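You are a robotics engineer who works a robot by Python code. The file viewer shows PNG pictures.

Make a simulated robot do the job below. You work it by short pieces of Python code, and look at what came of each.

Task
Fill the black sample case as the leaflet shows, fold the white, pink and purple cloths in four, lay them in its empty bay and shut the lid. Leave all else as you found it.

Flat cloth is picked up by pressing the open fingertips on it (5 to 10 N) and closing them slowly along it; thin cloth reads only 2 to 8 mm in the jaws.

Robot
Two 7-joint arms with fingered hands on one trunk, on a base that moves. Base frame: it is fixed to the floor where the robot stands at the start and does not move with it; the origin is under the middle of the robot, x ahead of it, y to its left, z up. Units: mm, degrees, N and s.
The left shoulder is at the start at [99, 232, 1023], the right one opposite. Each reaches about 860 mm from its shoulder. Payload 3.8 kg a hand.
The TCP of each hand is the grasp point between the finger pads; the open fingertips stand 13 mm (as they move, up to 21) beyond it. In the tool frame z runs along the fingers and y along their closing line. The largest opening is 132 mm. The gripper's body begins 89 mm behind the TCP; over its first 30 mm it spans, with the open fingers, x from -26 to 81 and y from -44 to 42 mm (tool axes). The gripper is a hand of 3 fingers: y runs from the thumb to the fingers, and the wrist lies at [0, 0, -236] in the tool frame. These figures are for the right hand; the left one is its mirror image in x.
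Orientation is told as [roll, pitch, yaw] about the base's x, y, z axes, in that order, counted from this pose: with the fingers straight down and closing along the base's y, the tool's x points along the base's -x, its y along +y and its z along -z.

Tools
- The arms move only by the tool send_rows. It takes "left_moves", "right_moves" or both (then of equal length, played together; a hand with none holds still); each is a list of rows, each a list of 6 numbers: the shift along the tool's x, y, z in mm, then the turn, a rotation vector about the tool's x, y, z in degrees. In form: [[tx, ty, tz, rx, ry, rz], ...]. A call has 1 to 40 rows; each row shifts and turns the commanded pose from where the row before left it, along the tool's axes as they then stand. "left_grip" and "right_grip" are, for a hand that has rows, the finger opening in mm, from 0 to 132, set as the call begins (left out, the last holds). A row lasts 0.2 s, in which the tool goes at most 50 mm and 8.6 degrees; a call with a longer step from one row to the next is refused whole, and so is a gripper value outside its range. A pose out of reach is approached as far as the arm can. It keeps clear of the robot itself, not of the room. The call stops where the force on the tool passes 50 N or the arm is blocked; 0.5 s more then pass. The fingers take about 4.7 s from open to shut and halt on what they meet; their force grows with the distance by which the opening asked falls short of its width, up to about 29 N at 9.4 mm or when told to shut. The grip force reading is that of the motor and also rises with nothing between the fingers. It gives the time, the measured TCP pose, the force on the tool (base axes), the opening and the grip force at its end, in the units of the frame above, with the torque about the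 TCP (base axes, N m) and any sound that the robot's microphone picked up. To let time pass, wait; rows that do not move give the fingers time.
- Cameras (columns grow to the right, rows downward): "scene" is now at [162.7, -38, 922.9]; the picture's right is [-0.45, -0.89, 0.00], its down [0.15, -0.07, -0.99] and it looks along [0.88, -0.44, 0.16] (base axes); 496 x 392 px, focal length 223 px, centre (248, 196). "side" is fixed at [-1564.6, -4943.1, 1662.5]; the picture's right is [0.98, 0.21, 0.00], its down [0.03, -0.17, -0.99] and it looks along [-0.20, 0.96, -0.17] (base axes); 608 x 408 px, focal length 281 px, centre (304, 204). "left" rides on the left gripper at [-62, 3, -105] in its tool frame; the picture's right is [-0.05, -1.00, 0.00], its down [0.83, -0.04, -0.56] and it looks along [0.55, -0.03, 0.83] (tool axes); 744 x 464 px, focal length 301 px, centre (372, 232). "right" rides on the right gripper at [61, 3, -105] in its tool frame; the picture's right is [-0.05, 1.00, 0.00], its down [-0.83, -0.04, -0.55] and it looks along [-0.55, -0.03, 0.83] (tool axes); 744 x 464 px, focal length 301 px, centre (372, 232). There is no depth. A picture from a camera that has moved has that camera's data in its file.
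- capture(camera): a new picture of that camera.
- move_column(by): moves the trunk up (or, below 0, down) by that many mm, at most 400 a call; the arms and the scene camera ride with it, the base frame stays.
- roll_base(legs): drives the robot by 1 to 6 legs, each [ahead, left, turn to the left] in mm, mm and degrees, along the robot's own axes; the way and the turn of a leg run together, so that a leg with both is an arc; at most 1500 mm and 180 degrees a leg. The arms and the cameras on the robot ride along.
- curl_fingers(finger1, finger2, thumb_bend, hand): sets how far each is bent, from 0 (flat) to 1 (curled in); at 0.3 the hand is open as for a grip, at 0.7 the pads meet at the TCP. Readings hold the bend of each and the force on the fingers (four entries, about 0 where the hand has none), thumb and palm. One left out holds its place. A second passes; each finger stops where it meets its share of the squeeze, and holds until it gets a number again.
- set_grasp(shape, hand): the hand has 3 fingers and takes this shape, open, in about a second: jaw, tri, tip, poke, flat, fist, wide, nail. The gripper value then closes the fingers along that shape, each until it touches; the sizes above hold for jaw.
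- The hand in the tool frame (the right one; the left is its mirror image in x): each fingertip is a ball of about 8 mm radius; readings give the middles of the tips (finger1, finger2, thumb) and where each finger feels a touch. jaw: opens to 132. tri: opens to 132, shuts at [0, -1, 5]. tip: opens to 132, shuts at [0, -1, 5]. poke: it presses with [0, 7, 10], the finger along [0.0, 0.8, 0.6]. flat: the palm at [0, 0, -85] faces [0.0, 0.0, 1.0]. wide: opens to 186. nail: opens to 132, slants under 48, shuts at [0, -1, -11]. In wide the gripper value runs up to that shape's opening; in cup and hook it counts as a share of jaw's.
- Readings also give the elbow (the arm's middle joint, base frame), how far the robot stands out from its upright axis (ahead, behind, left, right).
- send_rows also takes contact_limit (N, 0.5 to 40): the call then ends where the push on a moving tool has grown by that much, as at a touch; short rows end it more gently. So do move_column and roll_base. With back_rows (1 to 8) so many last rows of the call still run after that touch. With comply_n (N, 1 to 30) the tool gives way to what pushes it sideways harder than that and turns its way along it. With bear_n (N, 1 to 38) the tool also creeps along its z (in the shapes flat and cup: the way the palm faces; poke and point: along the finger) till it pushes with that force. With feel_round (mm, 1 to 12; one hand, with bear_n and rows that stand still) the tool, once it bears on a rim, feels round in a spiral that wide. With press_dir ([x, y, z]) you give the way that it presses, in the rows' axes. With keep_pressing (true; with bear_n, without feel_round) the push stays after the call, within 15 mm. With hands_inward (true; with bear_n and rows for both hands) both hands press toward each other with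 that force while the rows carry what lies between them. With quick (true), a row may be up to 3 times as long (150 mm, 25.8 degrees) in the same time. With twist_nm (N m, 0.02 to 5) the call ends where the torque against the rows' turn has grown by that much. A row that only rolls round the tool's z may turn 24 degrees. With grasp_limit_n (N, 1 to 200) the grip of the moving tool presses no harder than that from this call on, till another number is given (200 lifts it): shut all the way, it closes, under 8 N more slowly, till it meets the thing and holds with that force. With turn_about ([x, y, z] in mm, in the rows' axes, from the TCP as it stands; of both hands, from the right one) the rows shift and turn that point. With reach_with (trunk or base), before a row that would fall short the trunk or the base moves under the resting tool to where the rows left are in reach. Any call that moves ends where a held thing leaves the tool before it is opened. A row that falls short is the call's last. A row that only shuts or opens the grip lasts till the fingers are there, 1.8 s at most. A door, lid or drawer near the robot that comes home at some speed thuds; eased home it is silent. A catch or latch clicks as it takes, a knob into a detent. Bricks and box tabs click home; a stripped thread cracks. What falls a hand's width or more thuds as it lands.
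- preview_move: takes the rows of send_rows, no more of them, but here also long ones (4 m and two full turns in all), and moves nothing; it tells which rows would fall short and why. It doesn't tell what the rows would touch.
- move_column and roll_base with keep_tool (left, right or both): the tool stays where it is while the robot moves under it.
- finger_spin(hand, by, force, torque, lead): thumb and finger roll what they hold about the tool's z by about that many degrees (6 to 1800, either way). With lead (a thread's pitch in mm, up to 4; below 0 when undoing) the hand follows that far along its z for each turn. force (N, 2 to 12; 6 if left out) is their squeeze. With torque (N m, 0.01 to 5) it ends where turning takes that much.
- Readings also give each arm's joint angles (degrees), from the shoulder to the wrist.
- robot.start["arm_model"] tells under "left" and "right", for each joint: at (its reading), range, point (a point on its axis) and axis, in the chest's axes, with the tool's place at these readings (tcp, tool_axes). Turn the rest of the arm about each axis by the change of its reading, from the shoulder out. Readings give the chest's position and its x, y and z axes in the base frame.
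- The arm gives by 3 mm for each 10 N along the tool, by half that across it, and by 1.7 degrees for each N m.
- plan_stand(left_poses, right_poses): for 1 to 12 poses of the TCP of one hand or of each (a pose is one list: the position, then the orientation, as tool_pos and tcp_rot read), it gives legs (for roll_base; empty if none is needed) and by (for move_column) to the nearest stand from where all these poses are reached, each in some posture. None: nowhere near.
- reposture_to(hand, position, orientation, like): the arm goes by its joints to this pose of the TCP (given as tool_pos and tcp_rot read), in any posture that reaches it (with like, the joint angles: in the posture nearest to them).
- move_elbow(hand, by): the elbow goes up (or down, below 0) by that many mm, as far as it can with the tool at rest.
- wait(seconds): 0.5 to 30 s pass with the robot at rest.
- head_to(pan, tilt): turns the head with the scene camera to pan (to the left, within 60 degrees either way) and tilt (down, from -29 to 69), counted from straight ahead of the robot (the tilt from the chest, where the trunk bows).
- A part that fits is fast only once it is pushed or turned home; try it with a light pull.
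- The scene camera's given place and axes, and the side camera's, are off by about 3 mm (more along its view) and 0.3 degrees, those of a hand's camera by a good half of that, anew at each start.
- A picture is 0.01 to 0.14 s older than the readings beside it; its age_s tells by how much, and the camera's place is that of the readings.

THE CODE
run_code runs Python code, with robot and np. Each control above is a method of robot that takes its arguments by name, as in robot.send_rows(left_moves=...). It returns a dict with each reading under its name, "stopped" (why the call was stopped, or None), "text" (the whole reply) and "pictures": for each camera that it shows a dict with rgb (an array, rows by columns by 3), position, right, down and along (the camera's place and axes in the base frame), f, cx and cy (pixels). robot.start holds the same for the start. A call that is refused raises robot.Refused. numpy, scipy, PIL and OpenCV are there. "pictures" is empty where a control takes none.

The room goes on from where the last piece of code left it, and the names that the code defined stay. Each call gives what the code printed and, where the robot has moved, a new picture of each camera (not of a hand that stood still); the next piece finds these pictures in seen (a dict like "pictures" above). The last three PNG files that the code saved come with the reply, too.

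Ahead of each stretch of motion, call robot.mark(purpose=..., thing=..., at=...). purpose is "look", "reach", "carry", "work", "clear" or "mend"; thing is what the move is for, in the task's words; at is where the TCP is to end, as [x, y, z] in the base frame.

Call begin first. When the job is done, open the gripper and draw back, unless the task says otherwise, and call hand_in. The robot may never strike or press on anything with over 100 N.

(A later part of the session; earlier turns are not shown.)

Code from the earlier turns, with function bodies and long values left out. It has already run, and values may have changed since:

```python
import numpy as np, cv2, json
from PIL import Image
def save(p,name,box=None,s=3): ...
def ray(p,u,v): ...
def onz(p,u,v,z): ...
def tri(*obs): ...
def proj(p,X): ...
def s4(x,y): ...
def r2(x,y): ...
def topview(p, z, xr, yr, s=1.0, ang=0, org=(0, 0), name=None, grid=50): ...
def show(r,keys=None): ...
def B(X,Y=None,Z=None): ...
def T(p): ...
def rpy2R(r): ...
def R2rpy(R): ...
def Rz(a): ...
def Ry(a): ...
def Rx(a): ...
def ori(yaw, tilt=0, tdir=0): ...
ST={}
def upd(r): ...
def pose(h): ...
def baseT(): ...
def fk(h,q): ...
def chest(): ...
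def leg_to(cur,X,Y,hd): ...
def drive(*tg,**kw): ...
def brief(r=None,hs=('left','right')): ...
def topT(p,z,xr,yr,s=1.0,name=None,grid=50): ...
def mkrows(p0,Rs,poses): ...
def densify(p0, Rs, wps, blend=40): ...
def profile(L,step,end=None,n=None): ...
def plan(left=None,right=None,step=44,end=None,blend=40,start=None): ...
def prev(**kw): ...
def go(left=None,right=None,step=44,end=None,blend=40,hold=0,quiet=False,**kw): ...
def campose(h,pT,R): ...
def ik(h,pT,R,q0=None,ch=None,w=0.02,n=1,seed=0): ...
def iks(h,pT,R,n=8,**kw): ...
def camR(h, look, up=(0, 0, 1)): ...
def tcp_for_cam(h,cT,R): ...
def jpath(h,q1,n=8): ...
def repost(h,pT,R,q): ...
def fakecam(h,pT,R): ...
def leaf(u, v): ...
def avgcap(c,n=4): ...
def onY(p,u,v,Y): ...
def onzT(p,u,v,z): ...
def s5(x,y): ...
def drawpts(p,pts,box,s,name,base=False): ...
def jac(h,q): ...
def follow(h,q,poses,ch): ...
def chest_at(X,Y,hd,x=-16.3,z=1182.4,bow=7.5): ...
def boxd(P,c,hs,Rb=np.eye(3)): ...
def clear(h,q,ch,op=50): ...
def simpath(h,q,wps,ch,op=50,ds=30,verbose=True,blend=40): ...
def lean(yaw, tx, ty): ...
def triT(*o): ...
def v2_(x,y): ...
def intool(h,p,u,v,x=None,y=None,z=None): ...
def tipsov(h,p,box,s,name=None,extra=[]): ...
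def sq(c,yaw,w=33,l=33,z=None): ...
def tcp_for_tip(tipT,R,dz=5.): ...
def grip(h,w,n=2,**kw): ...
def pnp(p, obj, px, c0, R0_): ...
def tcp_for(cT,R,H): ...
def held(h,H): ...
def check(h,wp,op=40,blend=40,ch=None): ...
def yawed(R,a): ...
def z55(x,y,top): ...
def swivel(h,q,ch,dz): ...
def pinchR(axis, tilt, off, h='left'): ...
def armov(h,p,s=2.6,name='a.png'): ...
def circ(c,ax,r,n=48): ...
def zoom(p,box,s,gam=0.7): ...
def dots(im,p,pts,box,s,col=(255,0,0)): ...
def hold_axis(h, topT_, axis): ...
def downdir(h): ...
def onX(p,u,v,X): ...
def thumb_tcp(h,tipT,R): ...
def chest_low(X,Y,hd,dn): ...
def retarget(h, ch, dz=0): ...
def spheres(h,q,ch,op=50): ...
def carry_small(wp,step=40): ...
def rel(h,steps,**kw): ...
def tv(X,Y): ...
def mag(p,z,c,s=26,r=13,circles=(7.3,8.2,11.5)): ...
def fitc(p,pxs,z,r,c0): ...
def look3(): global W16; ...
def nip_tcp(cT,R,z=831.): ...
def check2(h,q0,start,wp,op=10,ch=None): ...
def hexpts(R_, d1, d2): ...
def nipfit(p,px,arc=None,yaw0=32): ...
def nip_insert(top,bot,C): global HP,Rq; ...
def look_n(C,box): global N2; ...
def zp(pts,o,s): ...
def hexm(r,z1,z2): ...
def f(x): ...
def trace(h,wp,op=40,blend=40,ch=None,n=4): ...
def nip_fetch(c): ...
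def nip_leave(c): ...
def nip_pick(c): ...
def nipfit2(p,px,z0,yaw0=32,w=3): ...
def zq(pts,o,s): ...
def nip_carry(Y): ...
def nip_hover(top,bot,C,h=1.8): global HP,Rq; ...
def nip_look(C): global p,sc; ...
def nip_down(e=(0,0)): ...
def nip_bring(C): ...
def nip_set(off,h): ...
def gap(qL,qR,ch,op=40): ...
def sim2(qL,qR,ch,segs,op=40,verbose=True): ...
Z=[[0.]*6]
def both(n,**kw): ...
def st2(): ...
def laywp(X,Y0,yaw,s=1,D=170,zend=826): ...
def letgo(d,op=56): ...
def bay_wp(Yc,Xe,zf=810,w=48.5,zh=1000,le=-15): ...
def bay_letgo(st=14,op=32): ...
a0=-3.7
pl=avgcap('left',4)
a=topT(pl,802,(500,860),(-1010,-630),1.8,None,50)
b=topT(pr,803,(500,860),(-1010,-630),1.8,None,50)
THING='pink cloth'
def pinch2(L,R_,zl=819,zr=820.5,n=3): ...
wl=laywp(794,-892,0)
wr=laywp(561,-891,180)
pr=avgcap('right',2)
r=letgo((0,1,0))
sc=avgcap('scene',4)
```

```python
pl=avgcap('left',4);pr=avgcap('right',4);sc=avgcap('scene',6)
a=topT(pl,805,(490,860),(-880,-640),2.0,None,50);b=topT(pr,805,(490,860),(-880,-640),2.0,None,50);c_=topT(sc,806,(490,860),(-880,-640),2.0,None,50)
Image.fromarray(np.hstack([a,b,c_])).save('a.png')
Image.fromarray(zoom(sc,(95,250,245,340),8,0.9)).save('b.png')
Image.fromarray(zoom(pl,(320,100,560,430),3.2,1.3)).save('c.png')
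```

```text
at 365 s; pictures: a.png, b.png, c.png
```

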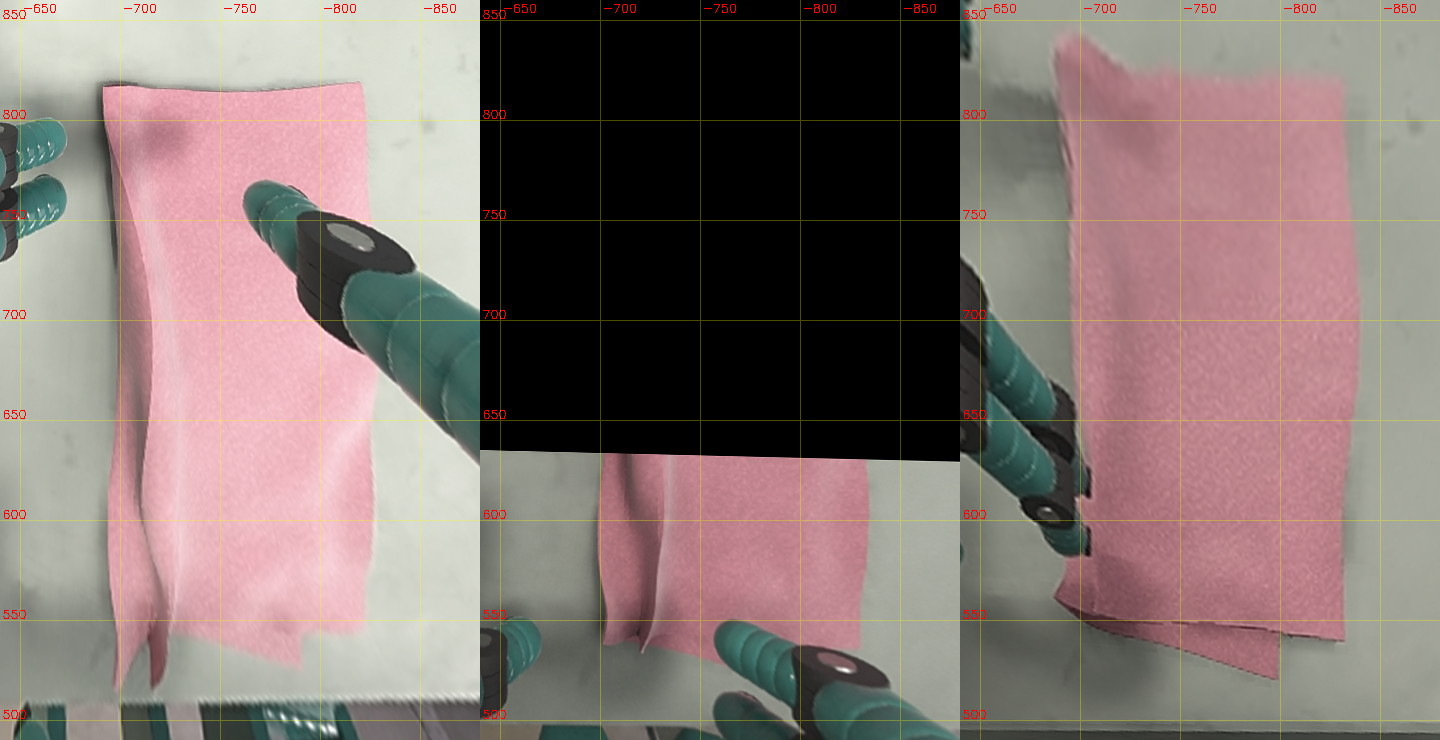

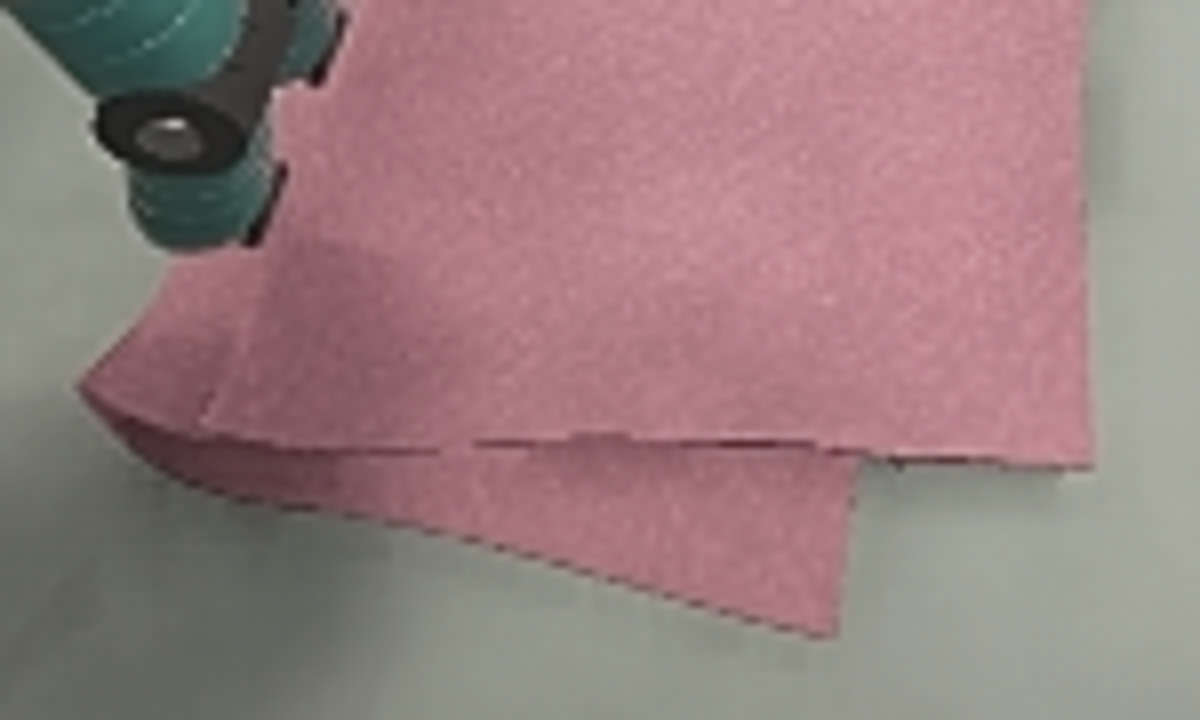

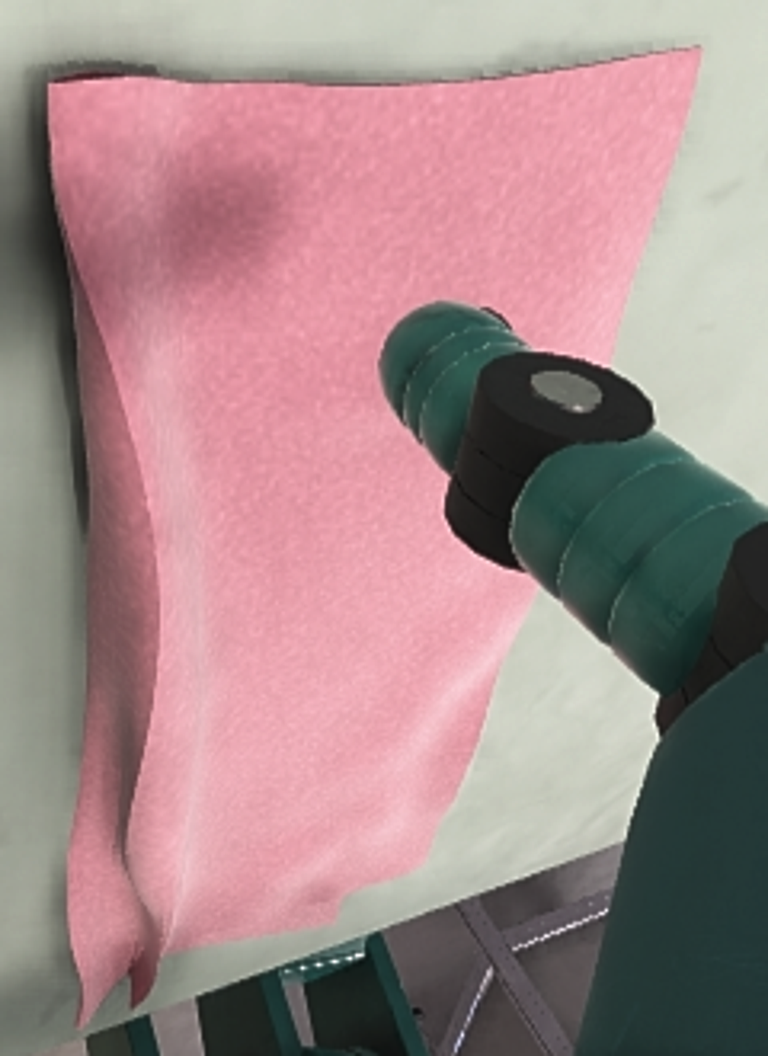

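```python
wl=[((770,-670,900),lean(25,0,14),30),((700,-640,910),lean(80,0,6))]
wr=[((565,-730,885),lean(160,0,10),30),((570,-812,875),lean(100,0,0),25),((570,-820,842),lean(90,0,0))]
sim2(ST['left_joint angles'],ST['right_joint angles'],chest(),[(wl,wr)],op=56)
robot.mark(purpose="mend",thing=THING,at=list(B(np.array([570,-820,815.]))))
r=go(left=wl,right=wr,right_grip=32,quiet=True);print(r['stopped']);st2()
pr=avgcap('right',4);b=topT(pr,804,(490,760),(-880,-660),3.2,'a.png',20)
```

```text
gap (91, 'fore', 'fore')
   l err 0 mg 34 (36, 'table', 'fing') q [ 88  77 -91 110 -83  65  52] elb [ 546 -379 1246]
   r err 0 mg 9 (29, 'table', 'fing') q [ 89  20 -87  99 -99  77  86] elb [  519 -1106  1151]
None
left [ 699.6 -639.8  909.5] F [-0.1  0.4 -0.4] open 55.2 gf 0.1 ff [0.0, 0.0, 0.0, 0.0, 0.1, 0.0]
right [ 570.2 -820.2  841.5] F [ 0.4 -0.5 -0.5] open 31.9 gf 0.0 ff [0.1, 0.0, 0.1, 0.1, 0.0, 0.0]
at 369 s; pictures: scene, right, left, side, a.png
```

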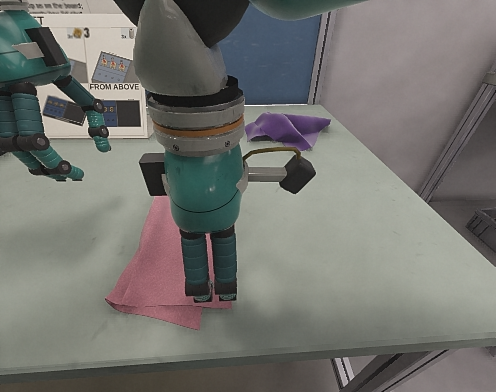

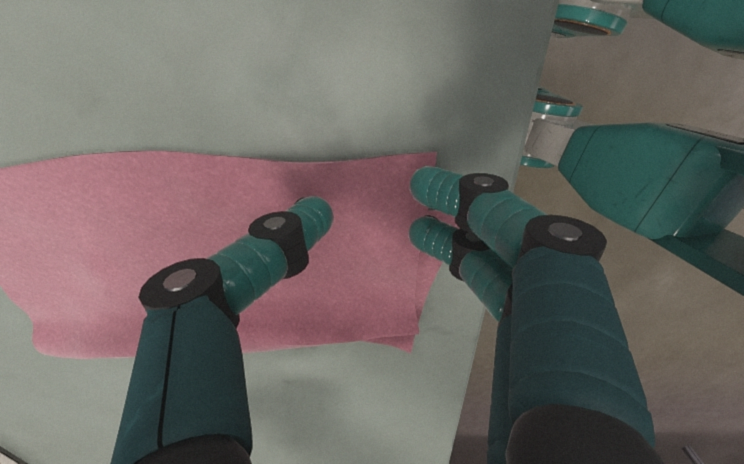

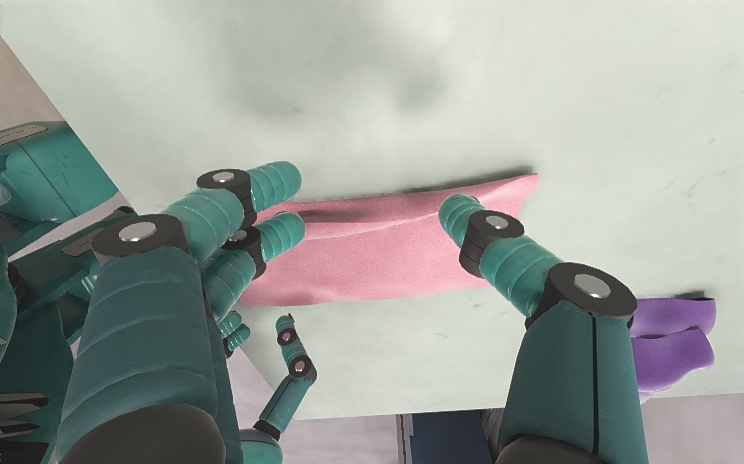

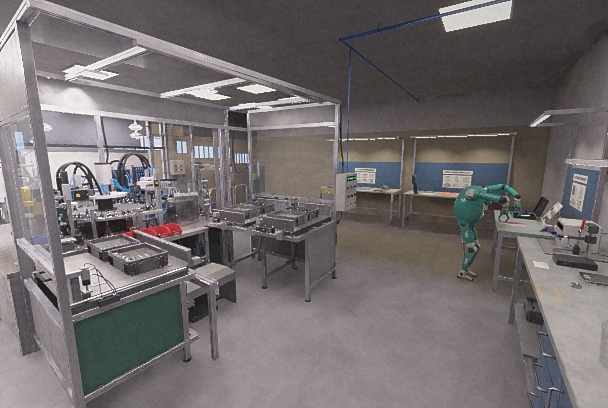

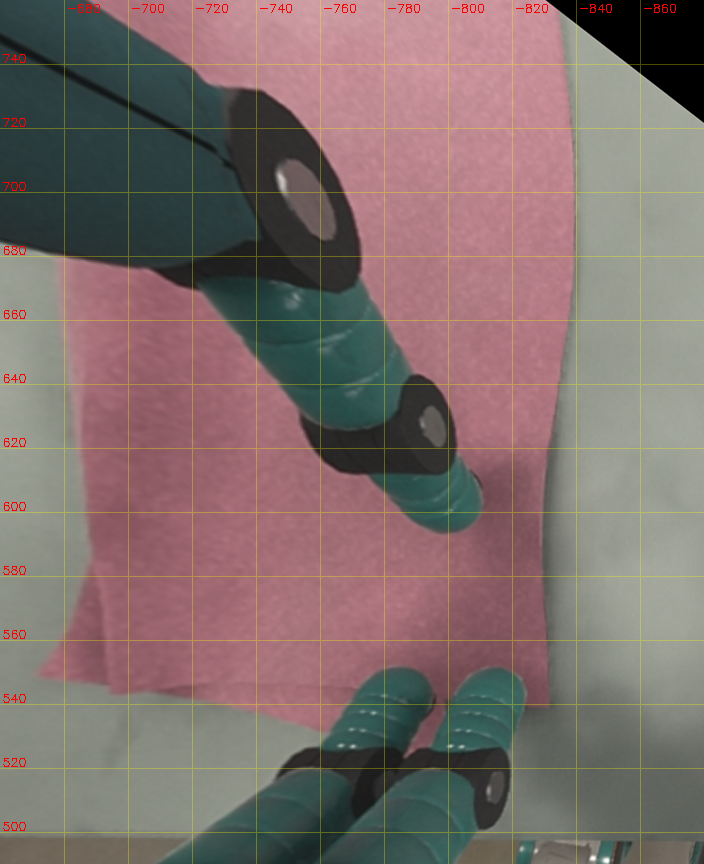

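```python
def pinch1(h,x,y,R,z=820,n=3,f=7):
    r=go(**{h:[((x,y,z),R)]},step=14,quiet=True);print(r['stopped'])
    r=upd(robot.send_rows(**{h+'_moves':Z*n},bear_n=f));print(T(pose(h)[0]),T(ST[h+'_ft_force']))
    r=upd(robot.send_rows(**{h+'_moves':Z*3,h+'_grip':0},bear_n=f));print(r['stopped'],T(pose(h)[0]),ST[h+'_opening'],ST[h+'_fingertips'])
pinch1('right',573,-821,lean(90,0,0))
r=go(right=[((573,-819,835),lean(90,0,0),8),((580,-805,870),lean(90,0,0))],step=14,quiet=True);st2()
sc=avgcap('scene',4);Image.fromarray(zoom(sc,(85,160,285,340),5,0.9)).save('a.png')
```

```text
None
[ 572.9 -820.2  815.7] [-0.6 -2.1 10.6]
None [ 573.7 -820.4  815.7] 0.0 [[11.2, 4.3, 4.6], [-12.0, 3.2, 5.0], [0.4, -6.0, 2.6]]
left [ 699.5 -640.1  910.7] F [-0.4  0.6 -0.2] open 55.2 gf 0.1 ff [0.1, 0.0, 0.0, 0.0, 0.0, 0.0]
right [ 580.  -805.9  868.3] F [ 0.4 -0.7 -0.7] open 0.0 gf 29.3 ff [0.0, 0.1, 0.0, 0.0, 0.0, 0.0]
at 376 s; pictures: scene, right, side, a.png
```

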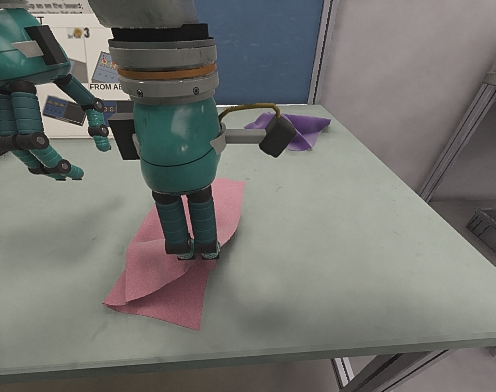

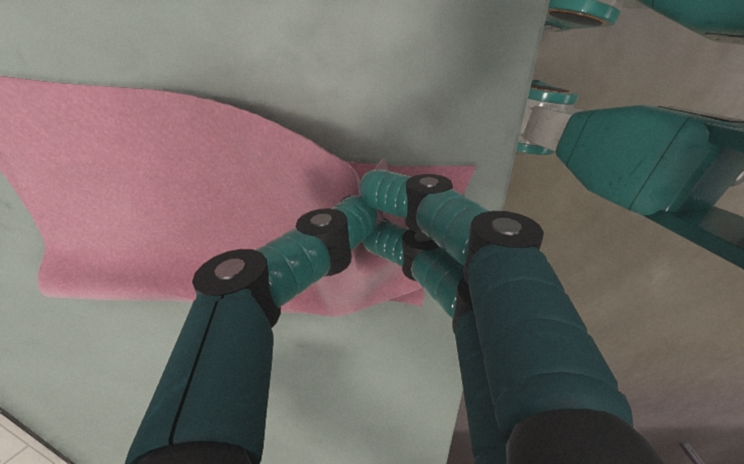

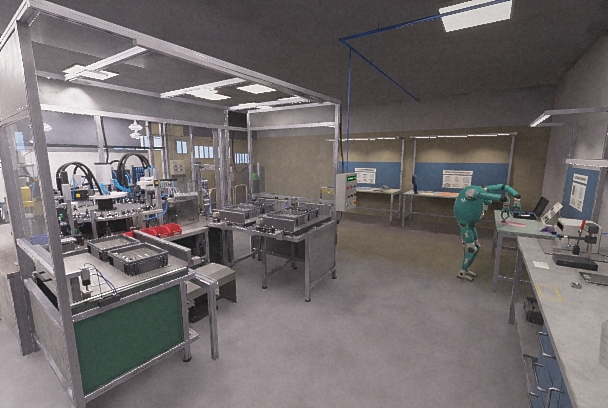

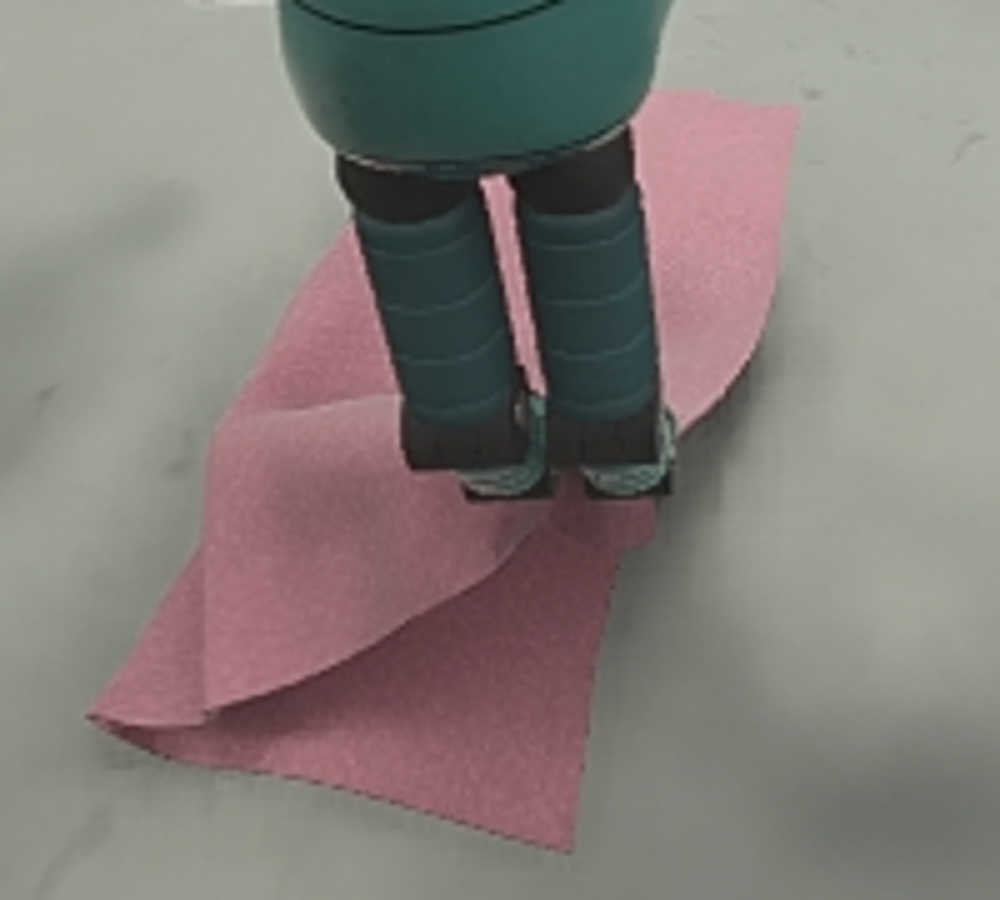

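```python
wr=[((620,-752,950),lean(90,0,0))]
sim2(ST['left_joint angles'],ST['right_joint angles'],chest(),[(None,wr)],op=56)
r=go(right=wr,step=18,quiet=True);st2()
sc=avgcap('scene',4);Image.fromarray(zoom(sc,(70,140,280,345),4.5,0.9)).save('a.png')
pl=avgcap('left',4);Image.fromarray(zoom(pl,(180,130,600,400),2.5,1.2)).save('b.png')
```

```text
gap (78, 'palm', 'palm')
   l err 0 mg 33 (95, 'table', 'fing') q [ 88  77 -91 111 -84  65  52] elb [ 545 -379 1245]
   r err 0 mg 29 (72, 'table', 'fing') q [100  11 -77  80 -88  86  77] elb [  526 -1035  1207]
left [ 699.4 -640.1  910.5] F [-0.   0.3  0.1] open 55.2 gf 0.0 ff [0.1, 0.0, 0.0, 0.0, 0.0, 0.0]
right [ 619.6 -751.8  947.6] F [ 0.4 -0.6 -0.8] open 0.0 gf 28.7 ff [0.1, 0.1, 0.0, 0.0, 0.0, 0.0]
at 380 s; pictures: scene, right, side, a.png, b.png
```

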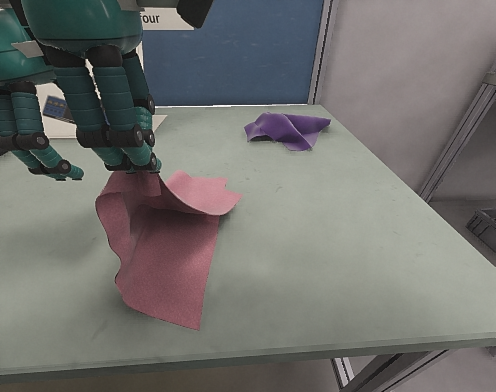

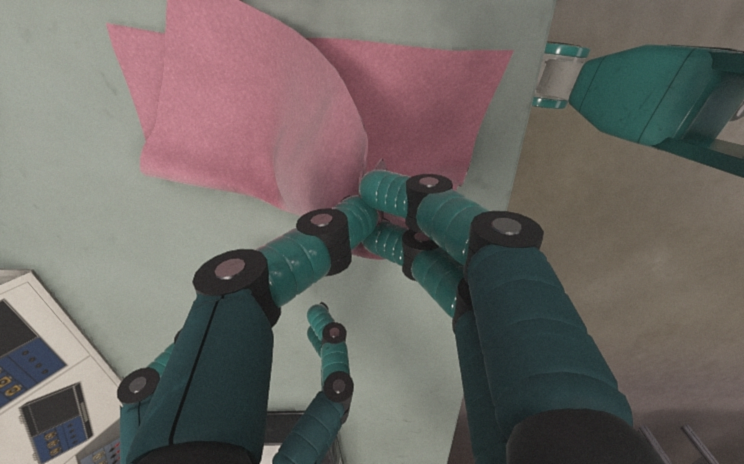

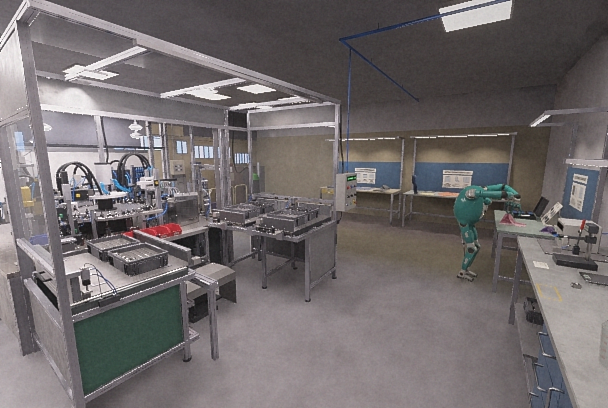

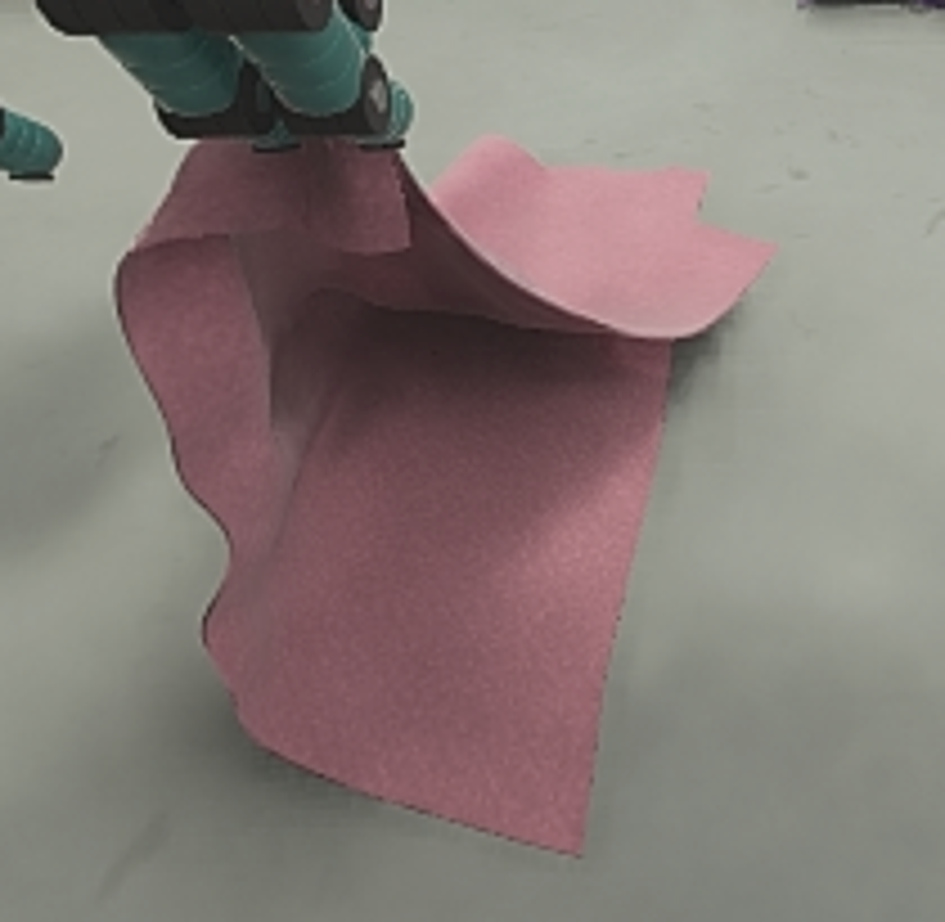

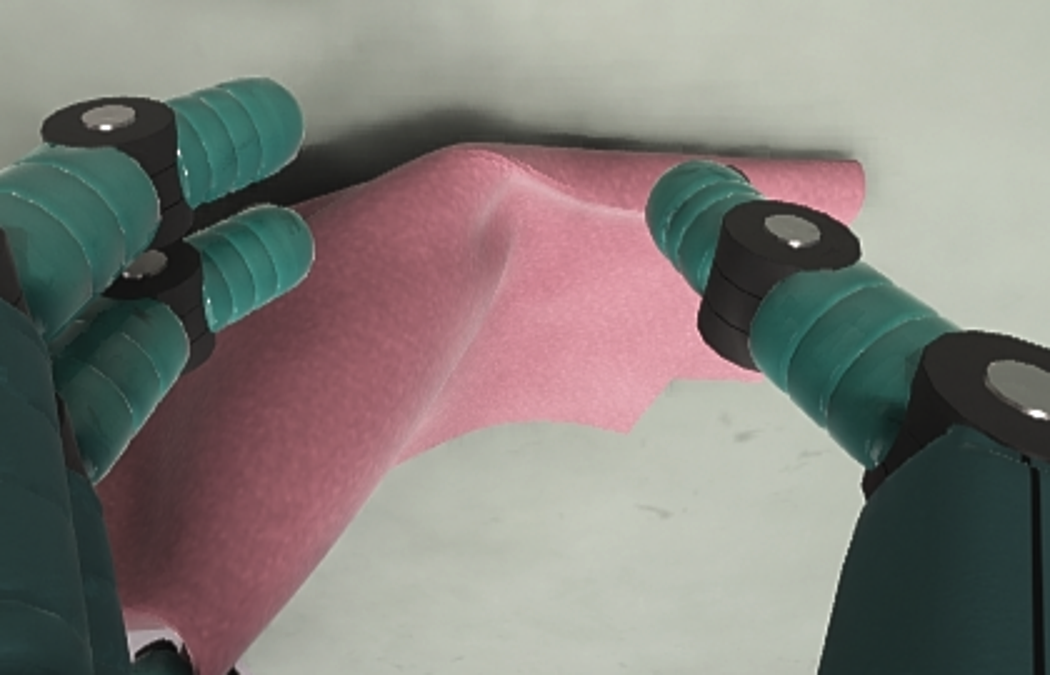

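```python
wr=[((625,-775,905),lean(88,0,0),30),((585,-792,850),lean(85,0,0),20),((570,-793,824),lean(85,0,0))]
r=go(right=wr,step=18,quiet=True);st2()
sc=avgcap('scene',4);pl=avgcap('left',4);pr=avgcap('right',4)
a=topT(pl,805,(490,860),(-890,-650),2.0,None,50);b=topT(pr,805,(490,860),(-890,-650),2.0,None,50);c_=topT(sc,806,(490,860),(-890,-650),2.0,None,50)
Image.fromarray(np.hstack([a,b,c_])).save('a.png')
```

```text
left [ 699.3 -640.1  910.6] F [-0.1  0.6 -0.5] open 55.2 gf 0.0 ff [0.0, 0.0, 0.1, 0.1, 0.0, 0.0]
right [ 569.8 -793.4  825. ] F [ 0.5 -0.4 -0.1] open 0.0 gf 29.1 ff [0.1, 0.0, 0.0, 0.0, 0.0, 0.1]
at 386 s; pictures: scene, right, side, a.png
```

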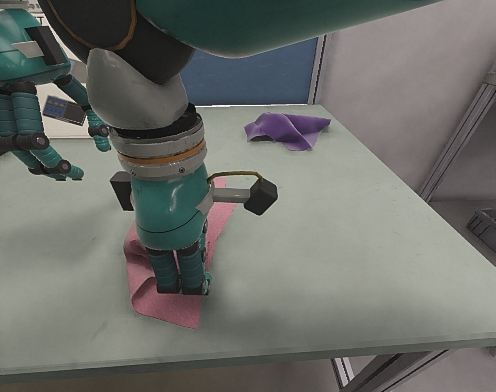

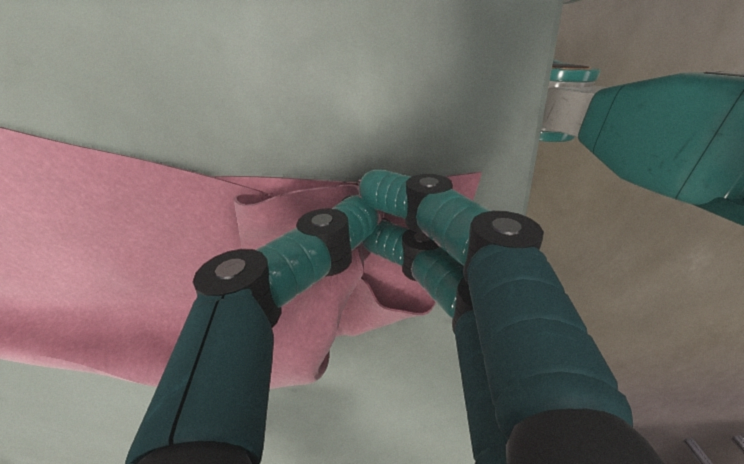

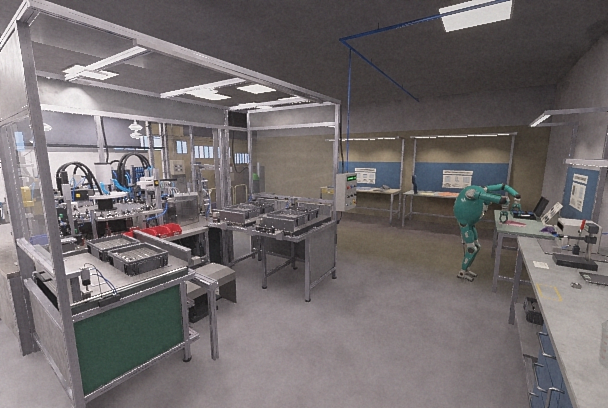

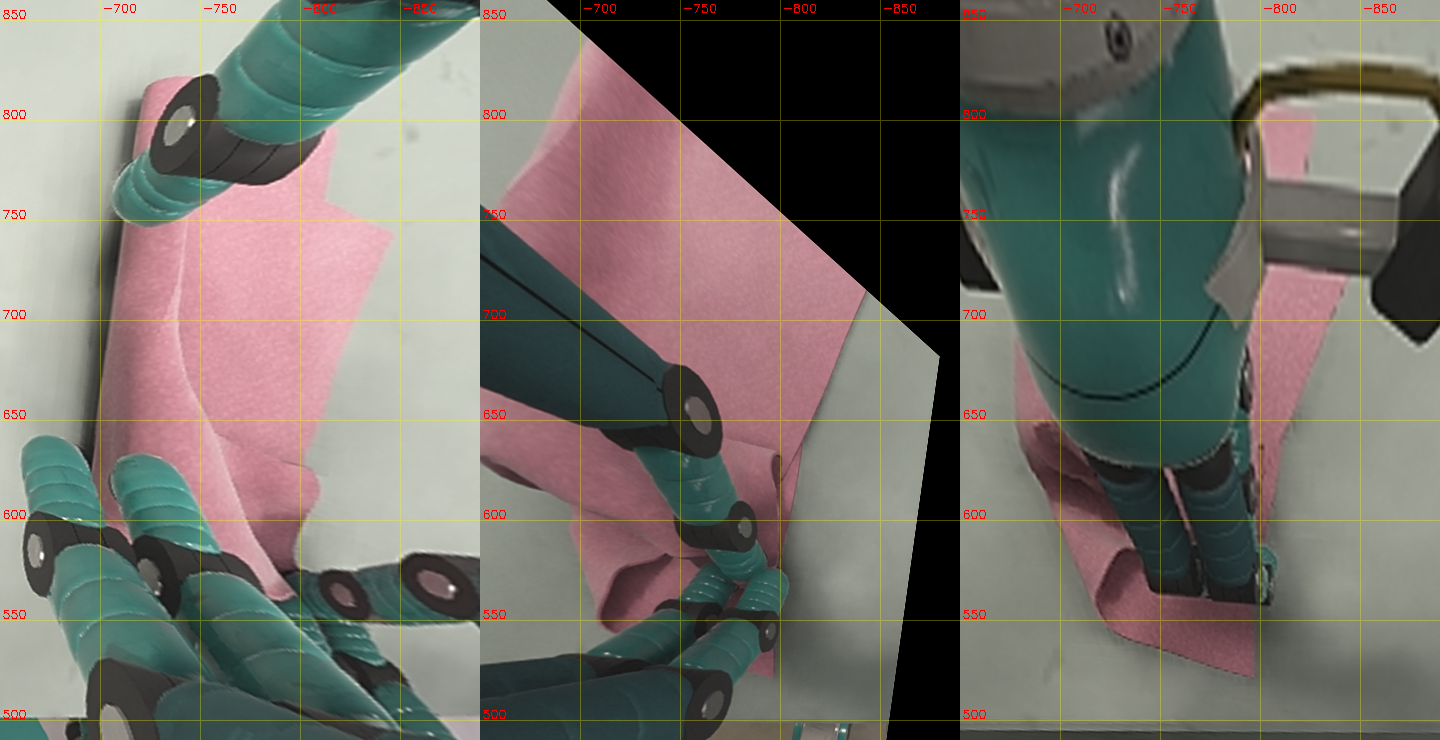

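```python
wl=[((722,-770,890),lean(72,0,2),30),((720,-828,870),lean(68,0,0),15),((719.4,-828,842),lean(68,0,0))]
sim2(ST['left_joint angles'],ST['right_joint angles'],chest(),[(wl,None)],op=30)
robot.mark(purpose="mend",thing=THING,at=list(B(np.array([719,-828,815.]))))
r=go(left=wl,left_grip=30,quiet=True);print(r['stopped']);st2()
pl=avgcap('left',4);b=topT(pl,803,(600,850),(-890,-680),3.2,'a.png',20)
```

```text
gap (43, 'fing', 'fing')
   l err 0 mg 35 (29, 'table', 'fing') q [ 90  39 -93  85 -88  68  54] elb [ 624 -566 1187]
   r err 0 mg 37 (12, 'table', 'fing') q [  88   14  -88   93 -100   76   90] elb [  519 -1077  1138]
None
left [ 720.  -828.5  844.6] F [-0.3  0.7 -0.1] open 31.0 gf 0.1 ff [0.0, 0.1, 0.0, 0.1, 0.0, 0.1]
right [ 570.  -793.1  824.9] F [ 0.3 -0.4 -0.4] open 0.0 gf 29.1 ff [0.0, 0.0, 0.1, 0.1, 0.0, 0.1]
at 388 s; pictures: scene, left, side, a.png
```

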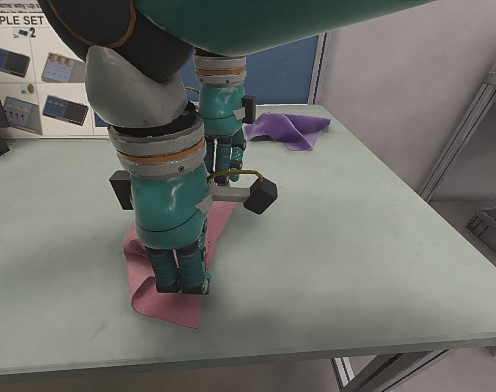

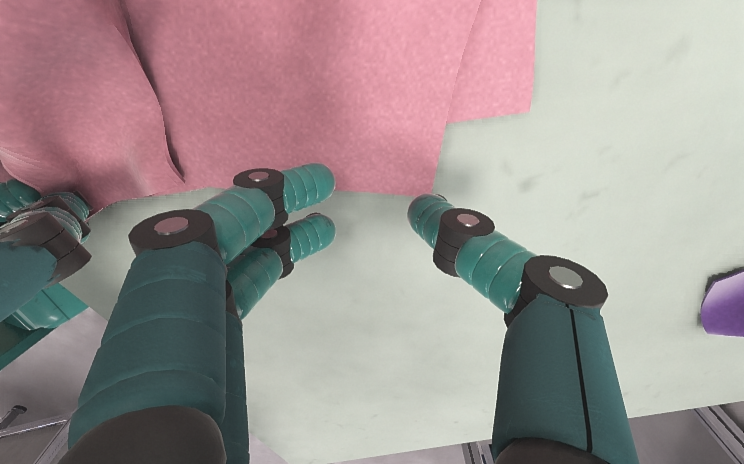

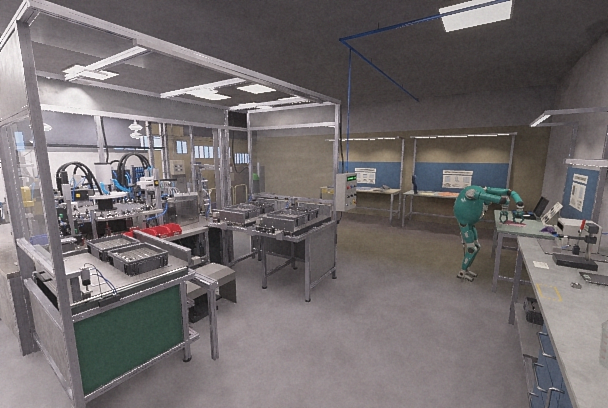

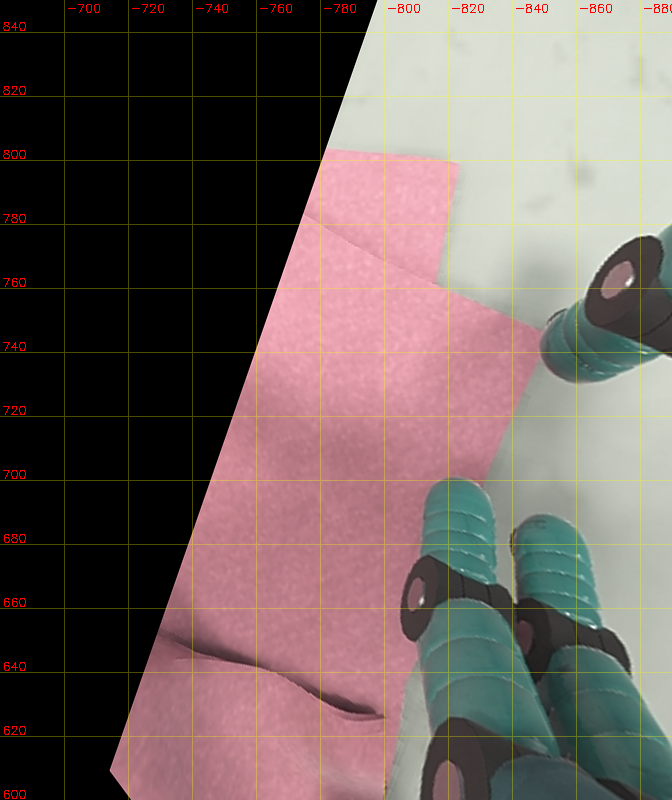

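```python
pinch1('left',724.5,-831,lean(66,0,0),z=818)
wl=[((725,-828,840),lean(68,0,0),12),((760,-765,905),lean(85,0,3),30),((768,-715,950),lean(88,0,6))]
wr=[((570,-791,845),lean(85,0,0),12),((572,-760,905),lean(87,0,3),30),((574,-715,950),lean(88,0,6))]
sim2(ST['left_joint angles'],ST['right_joint angles'],chest(),[(wl,wr)],op=5)
r=go(left=wl,right=wr,step=18,quiet=True);print(r['stopped']);st2()
sc=avgcap('scene',4);Image.fromarray(zoom(sc,(40,120,280,345),4,0.9)).save('a.png')
```

```text
None
[ 724.1 -830.2  813.9] [-1.2  1.8 10.4]
None [ 724.  -831.1  813. ] 2.8 [[-11.9, 13.2, 2.1], [11.3, 10.6, 4.0], [0.2, 2.4, 1.2]]
gap (58, 'fore', 'fore')
   l err 0 mg 42 (24, 'table', 'fing') q [ 93  61 -87  91 -78  73  56] elb [ 593 -454 1243]
   r err 0 mg 24 (31, 'table', 'fing') q [104   2 -78  79 -87  91  87] elb [ 520 -983 1211]
None
left [ 767.6 -715.2  947. ] F [-2.1  0.1 -0.3] open 2.2 gf 28.5 ff [0.0, 0.0, 0.1, 0.0, 0.0, 0.1]
right [ 574.5 -715.2  950. ] F [ 1.9 -0.5 -0.9] open 0.0 gf 29.2 ff [0.1, 0.0, 0.1, 0.0, 0.0, 0.0]
at 396 s; pictures: scene, right, left, side, a.png
```

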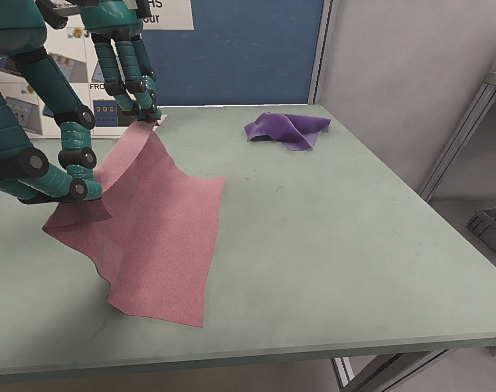

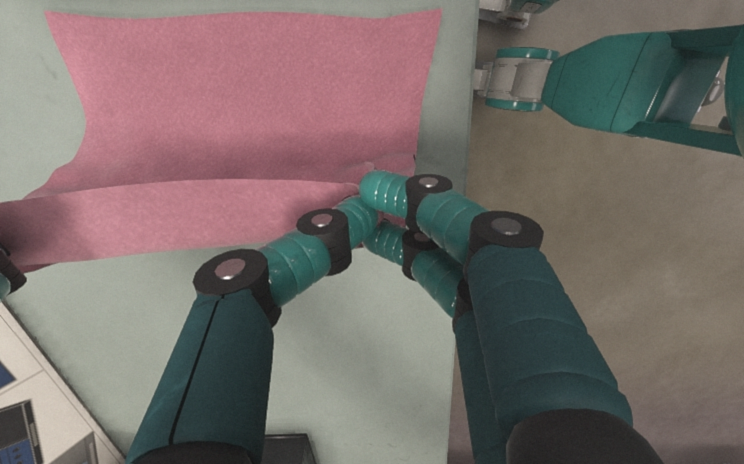

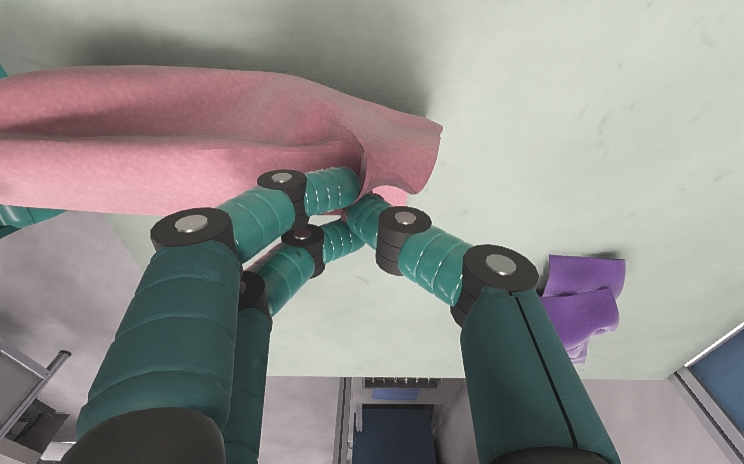

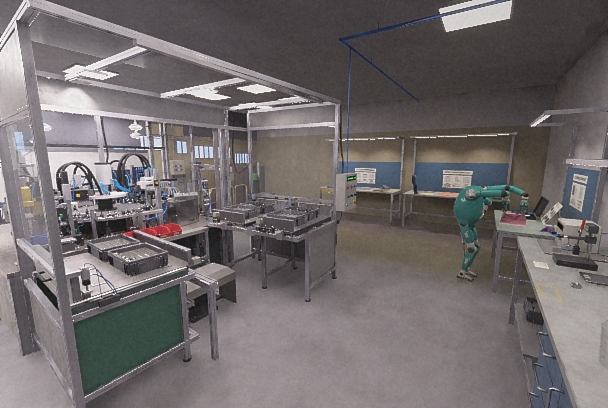

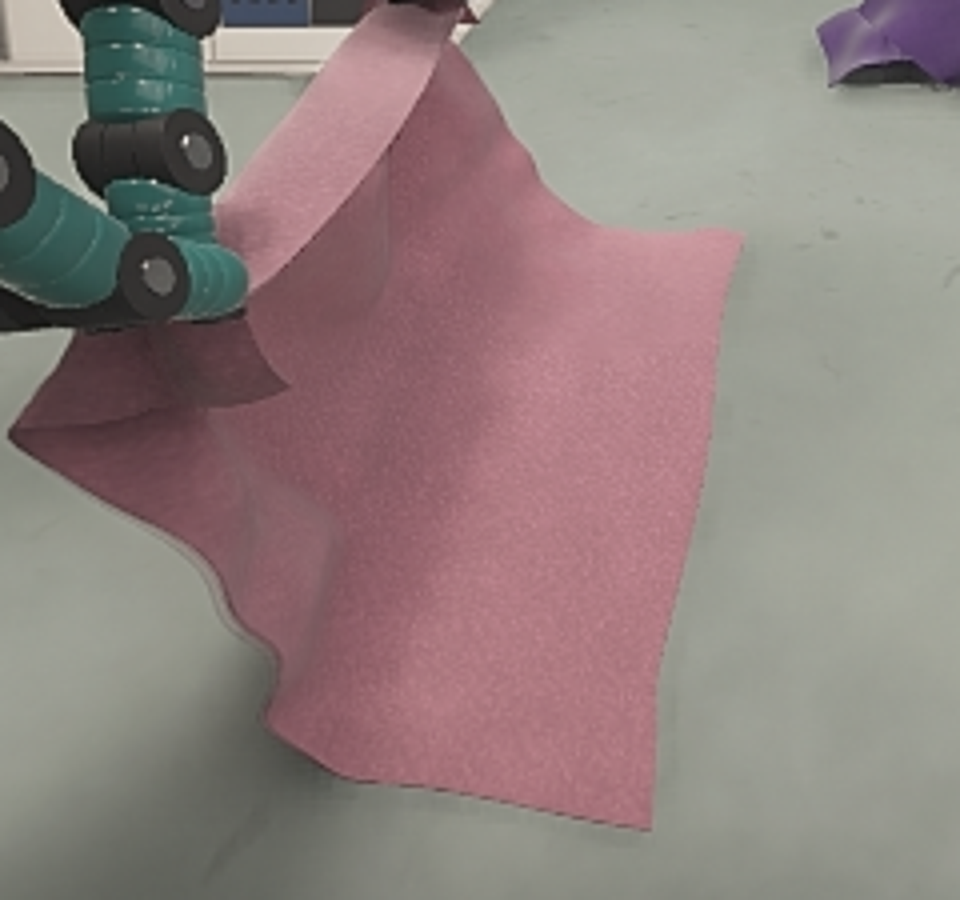

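```python
wl=[((768,-700,1005),lean(88,-4,-6))]
wr=[((574,-700,1007),lean(88,-4,-6))]
sim2(ST['left_joint angles'],ST['right_joint angles'],chest(),[(wl,wr)],op=5)
r=go(left=wl,right=wr,step=18,quiet=True);print(r['stopped']);st2()
sc=avgcap('scene',4);Image.fromarray(zoom(sc,(20,60,280,345),3.4,0.9)).save('a.png')
pr=avgcap('right',4);b=topT(pr,804,(490,850),(-890,-640),2.4,'b.png',20)
```

```text
gap (83, 'fore', 'fore')
   l err 0 mg 30 (153, 'table', 'fing') q [101  60 -88  93 -82  85  62] elb [ 595 -473 1278]
   r err 0 mg 26 (156, 'table', 'fing') q [105  10 -71  90 -89  85  92] elb [  525 -1022  1232]
None
left [ 768.4 -699.7 1004.9] F [-1.8  0.3 -0.4] open 2.2 gf 29.2 ff [0.0, 0.1, 0.0, 0.0, 0.0, 0.0]
right [ 574.6 -700.3 1006.1] F [ 2.1 -0.2 -0.9] open 0.0 gf 28.9 ff [0.1, 0.0, 0.1, 0.0, 0.1, 0.0]
at 400 s; pictures: scene, right, left, side, a.png, b.png
```

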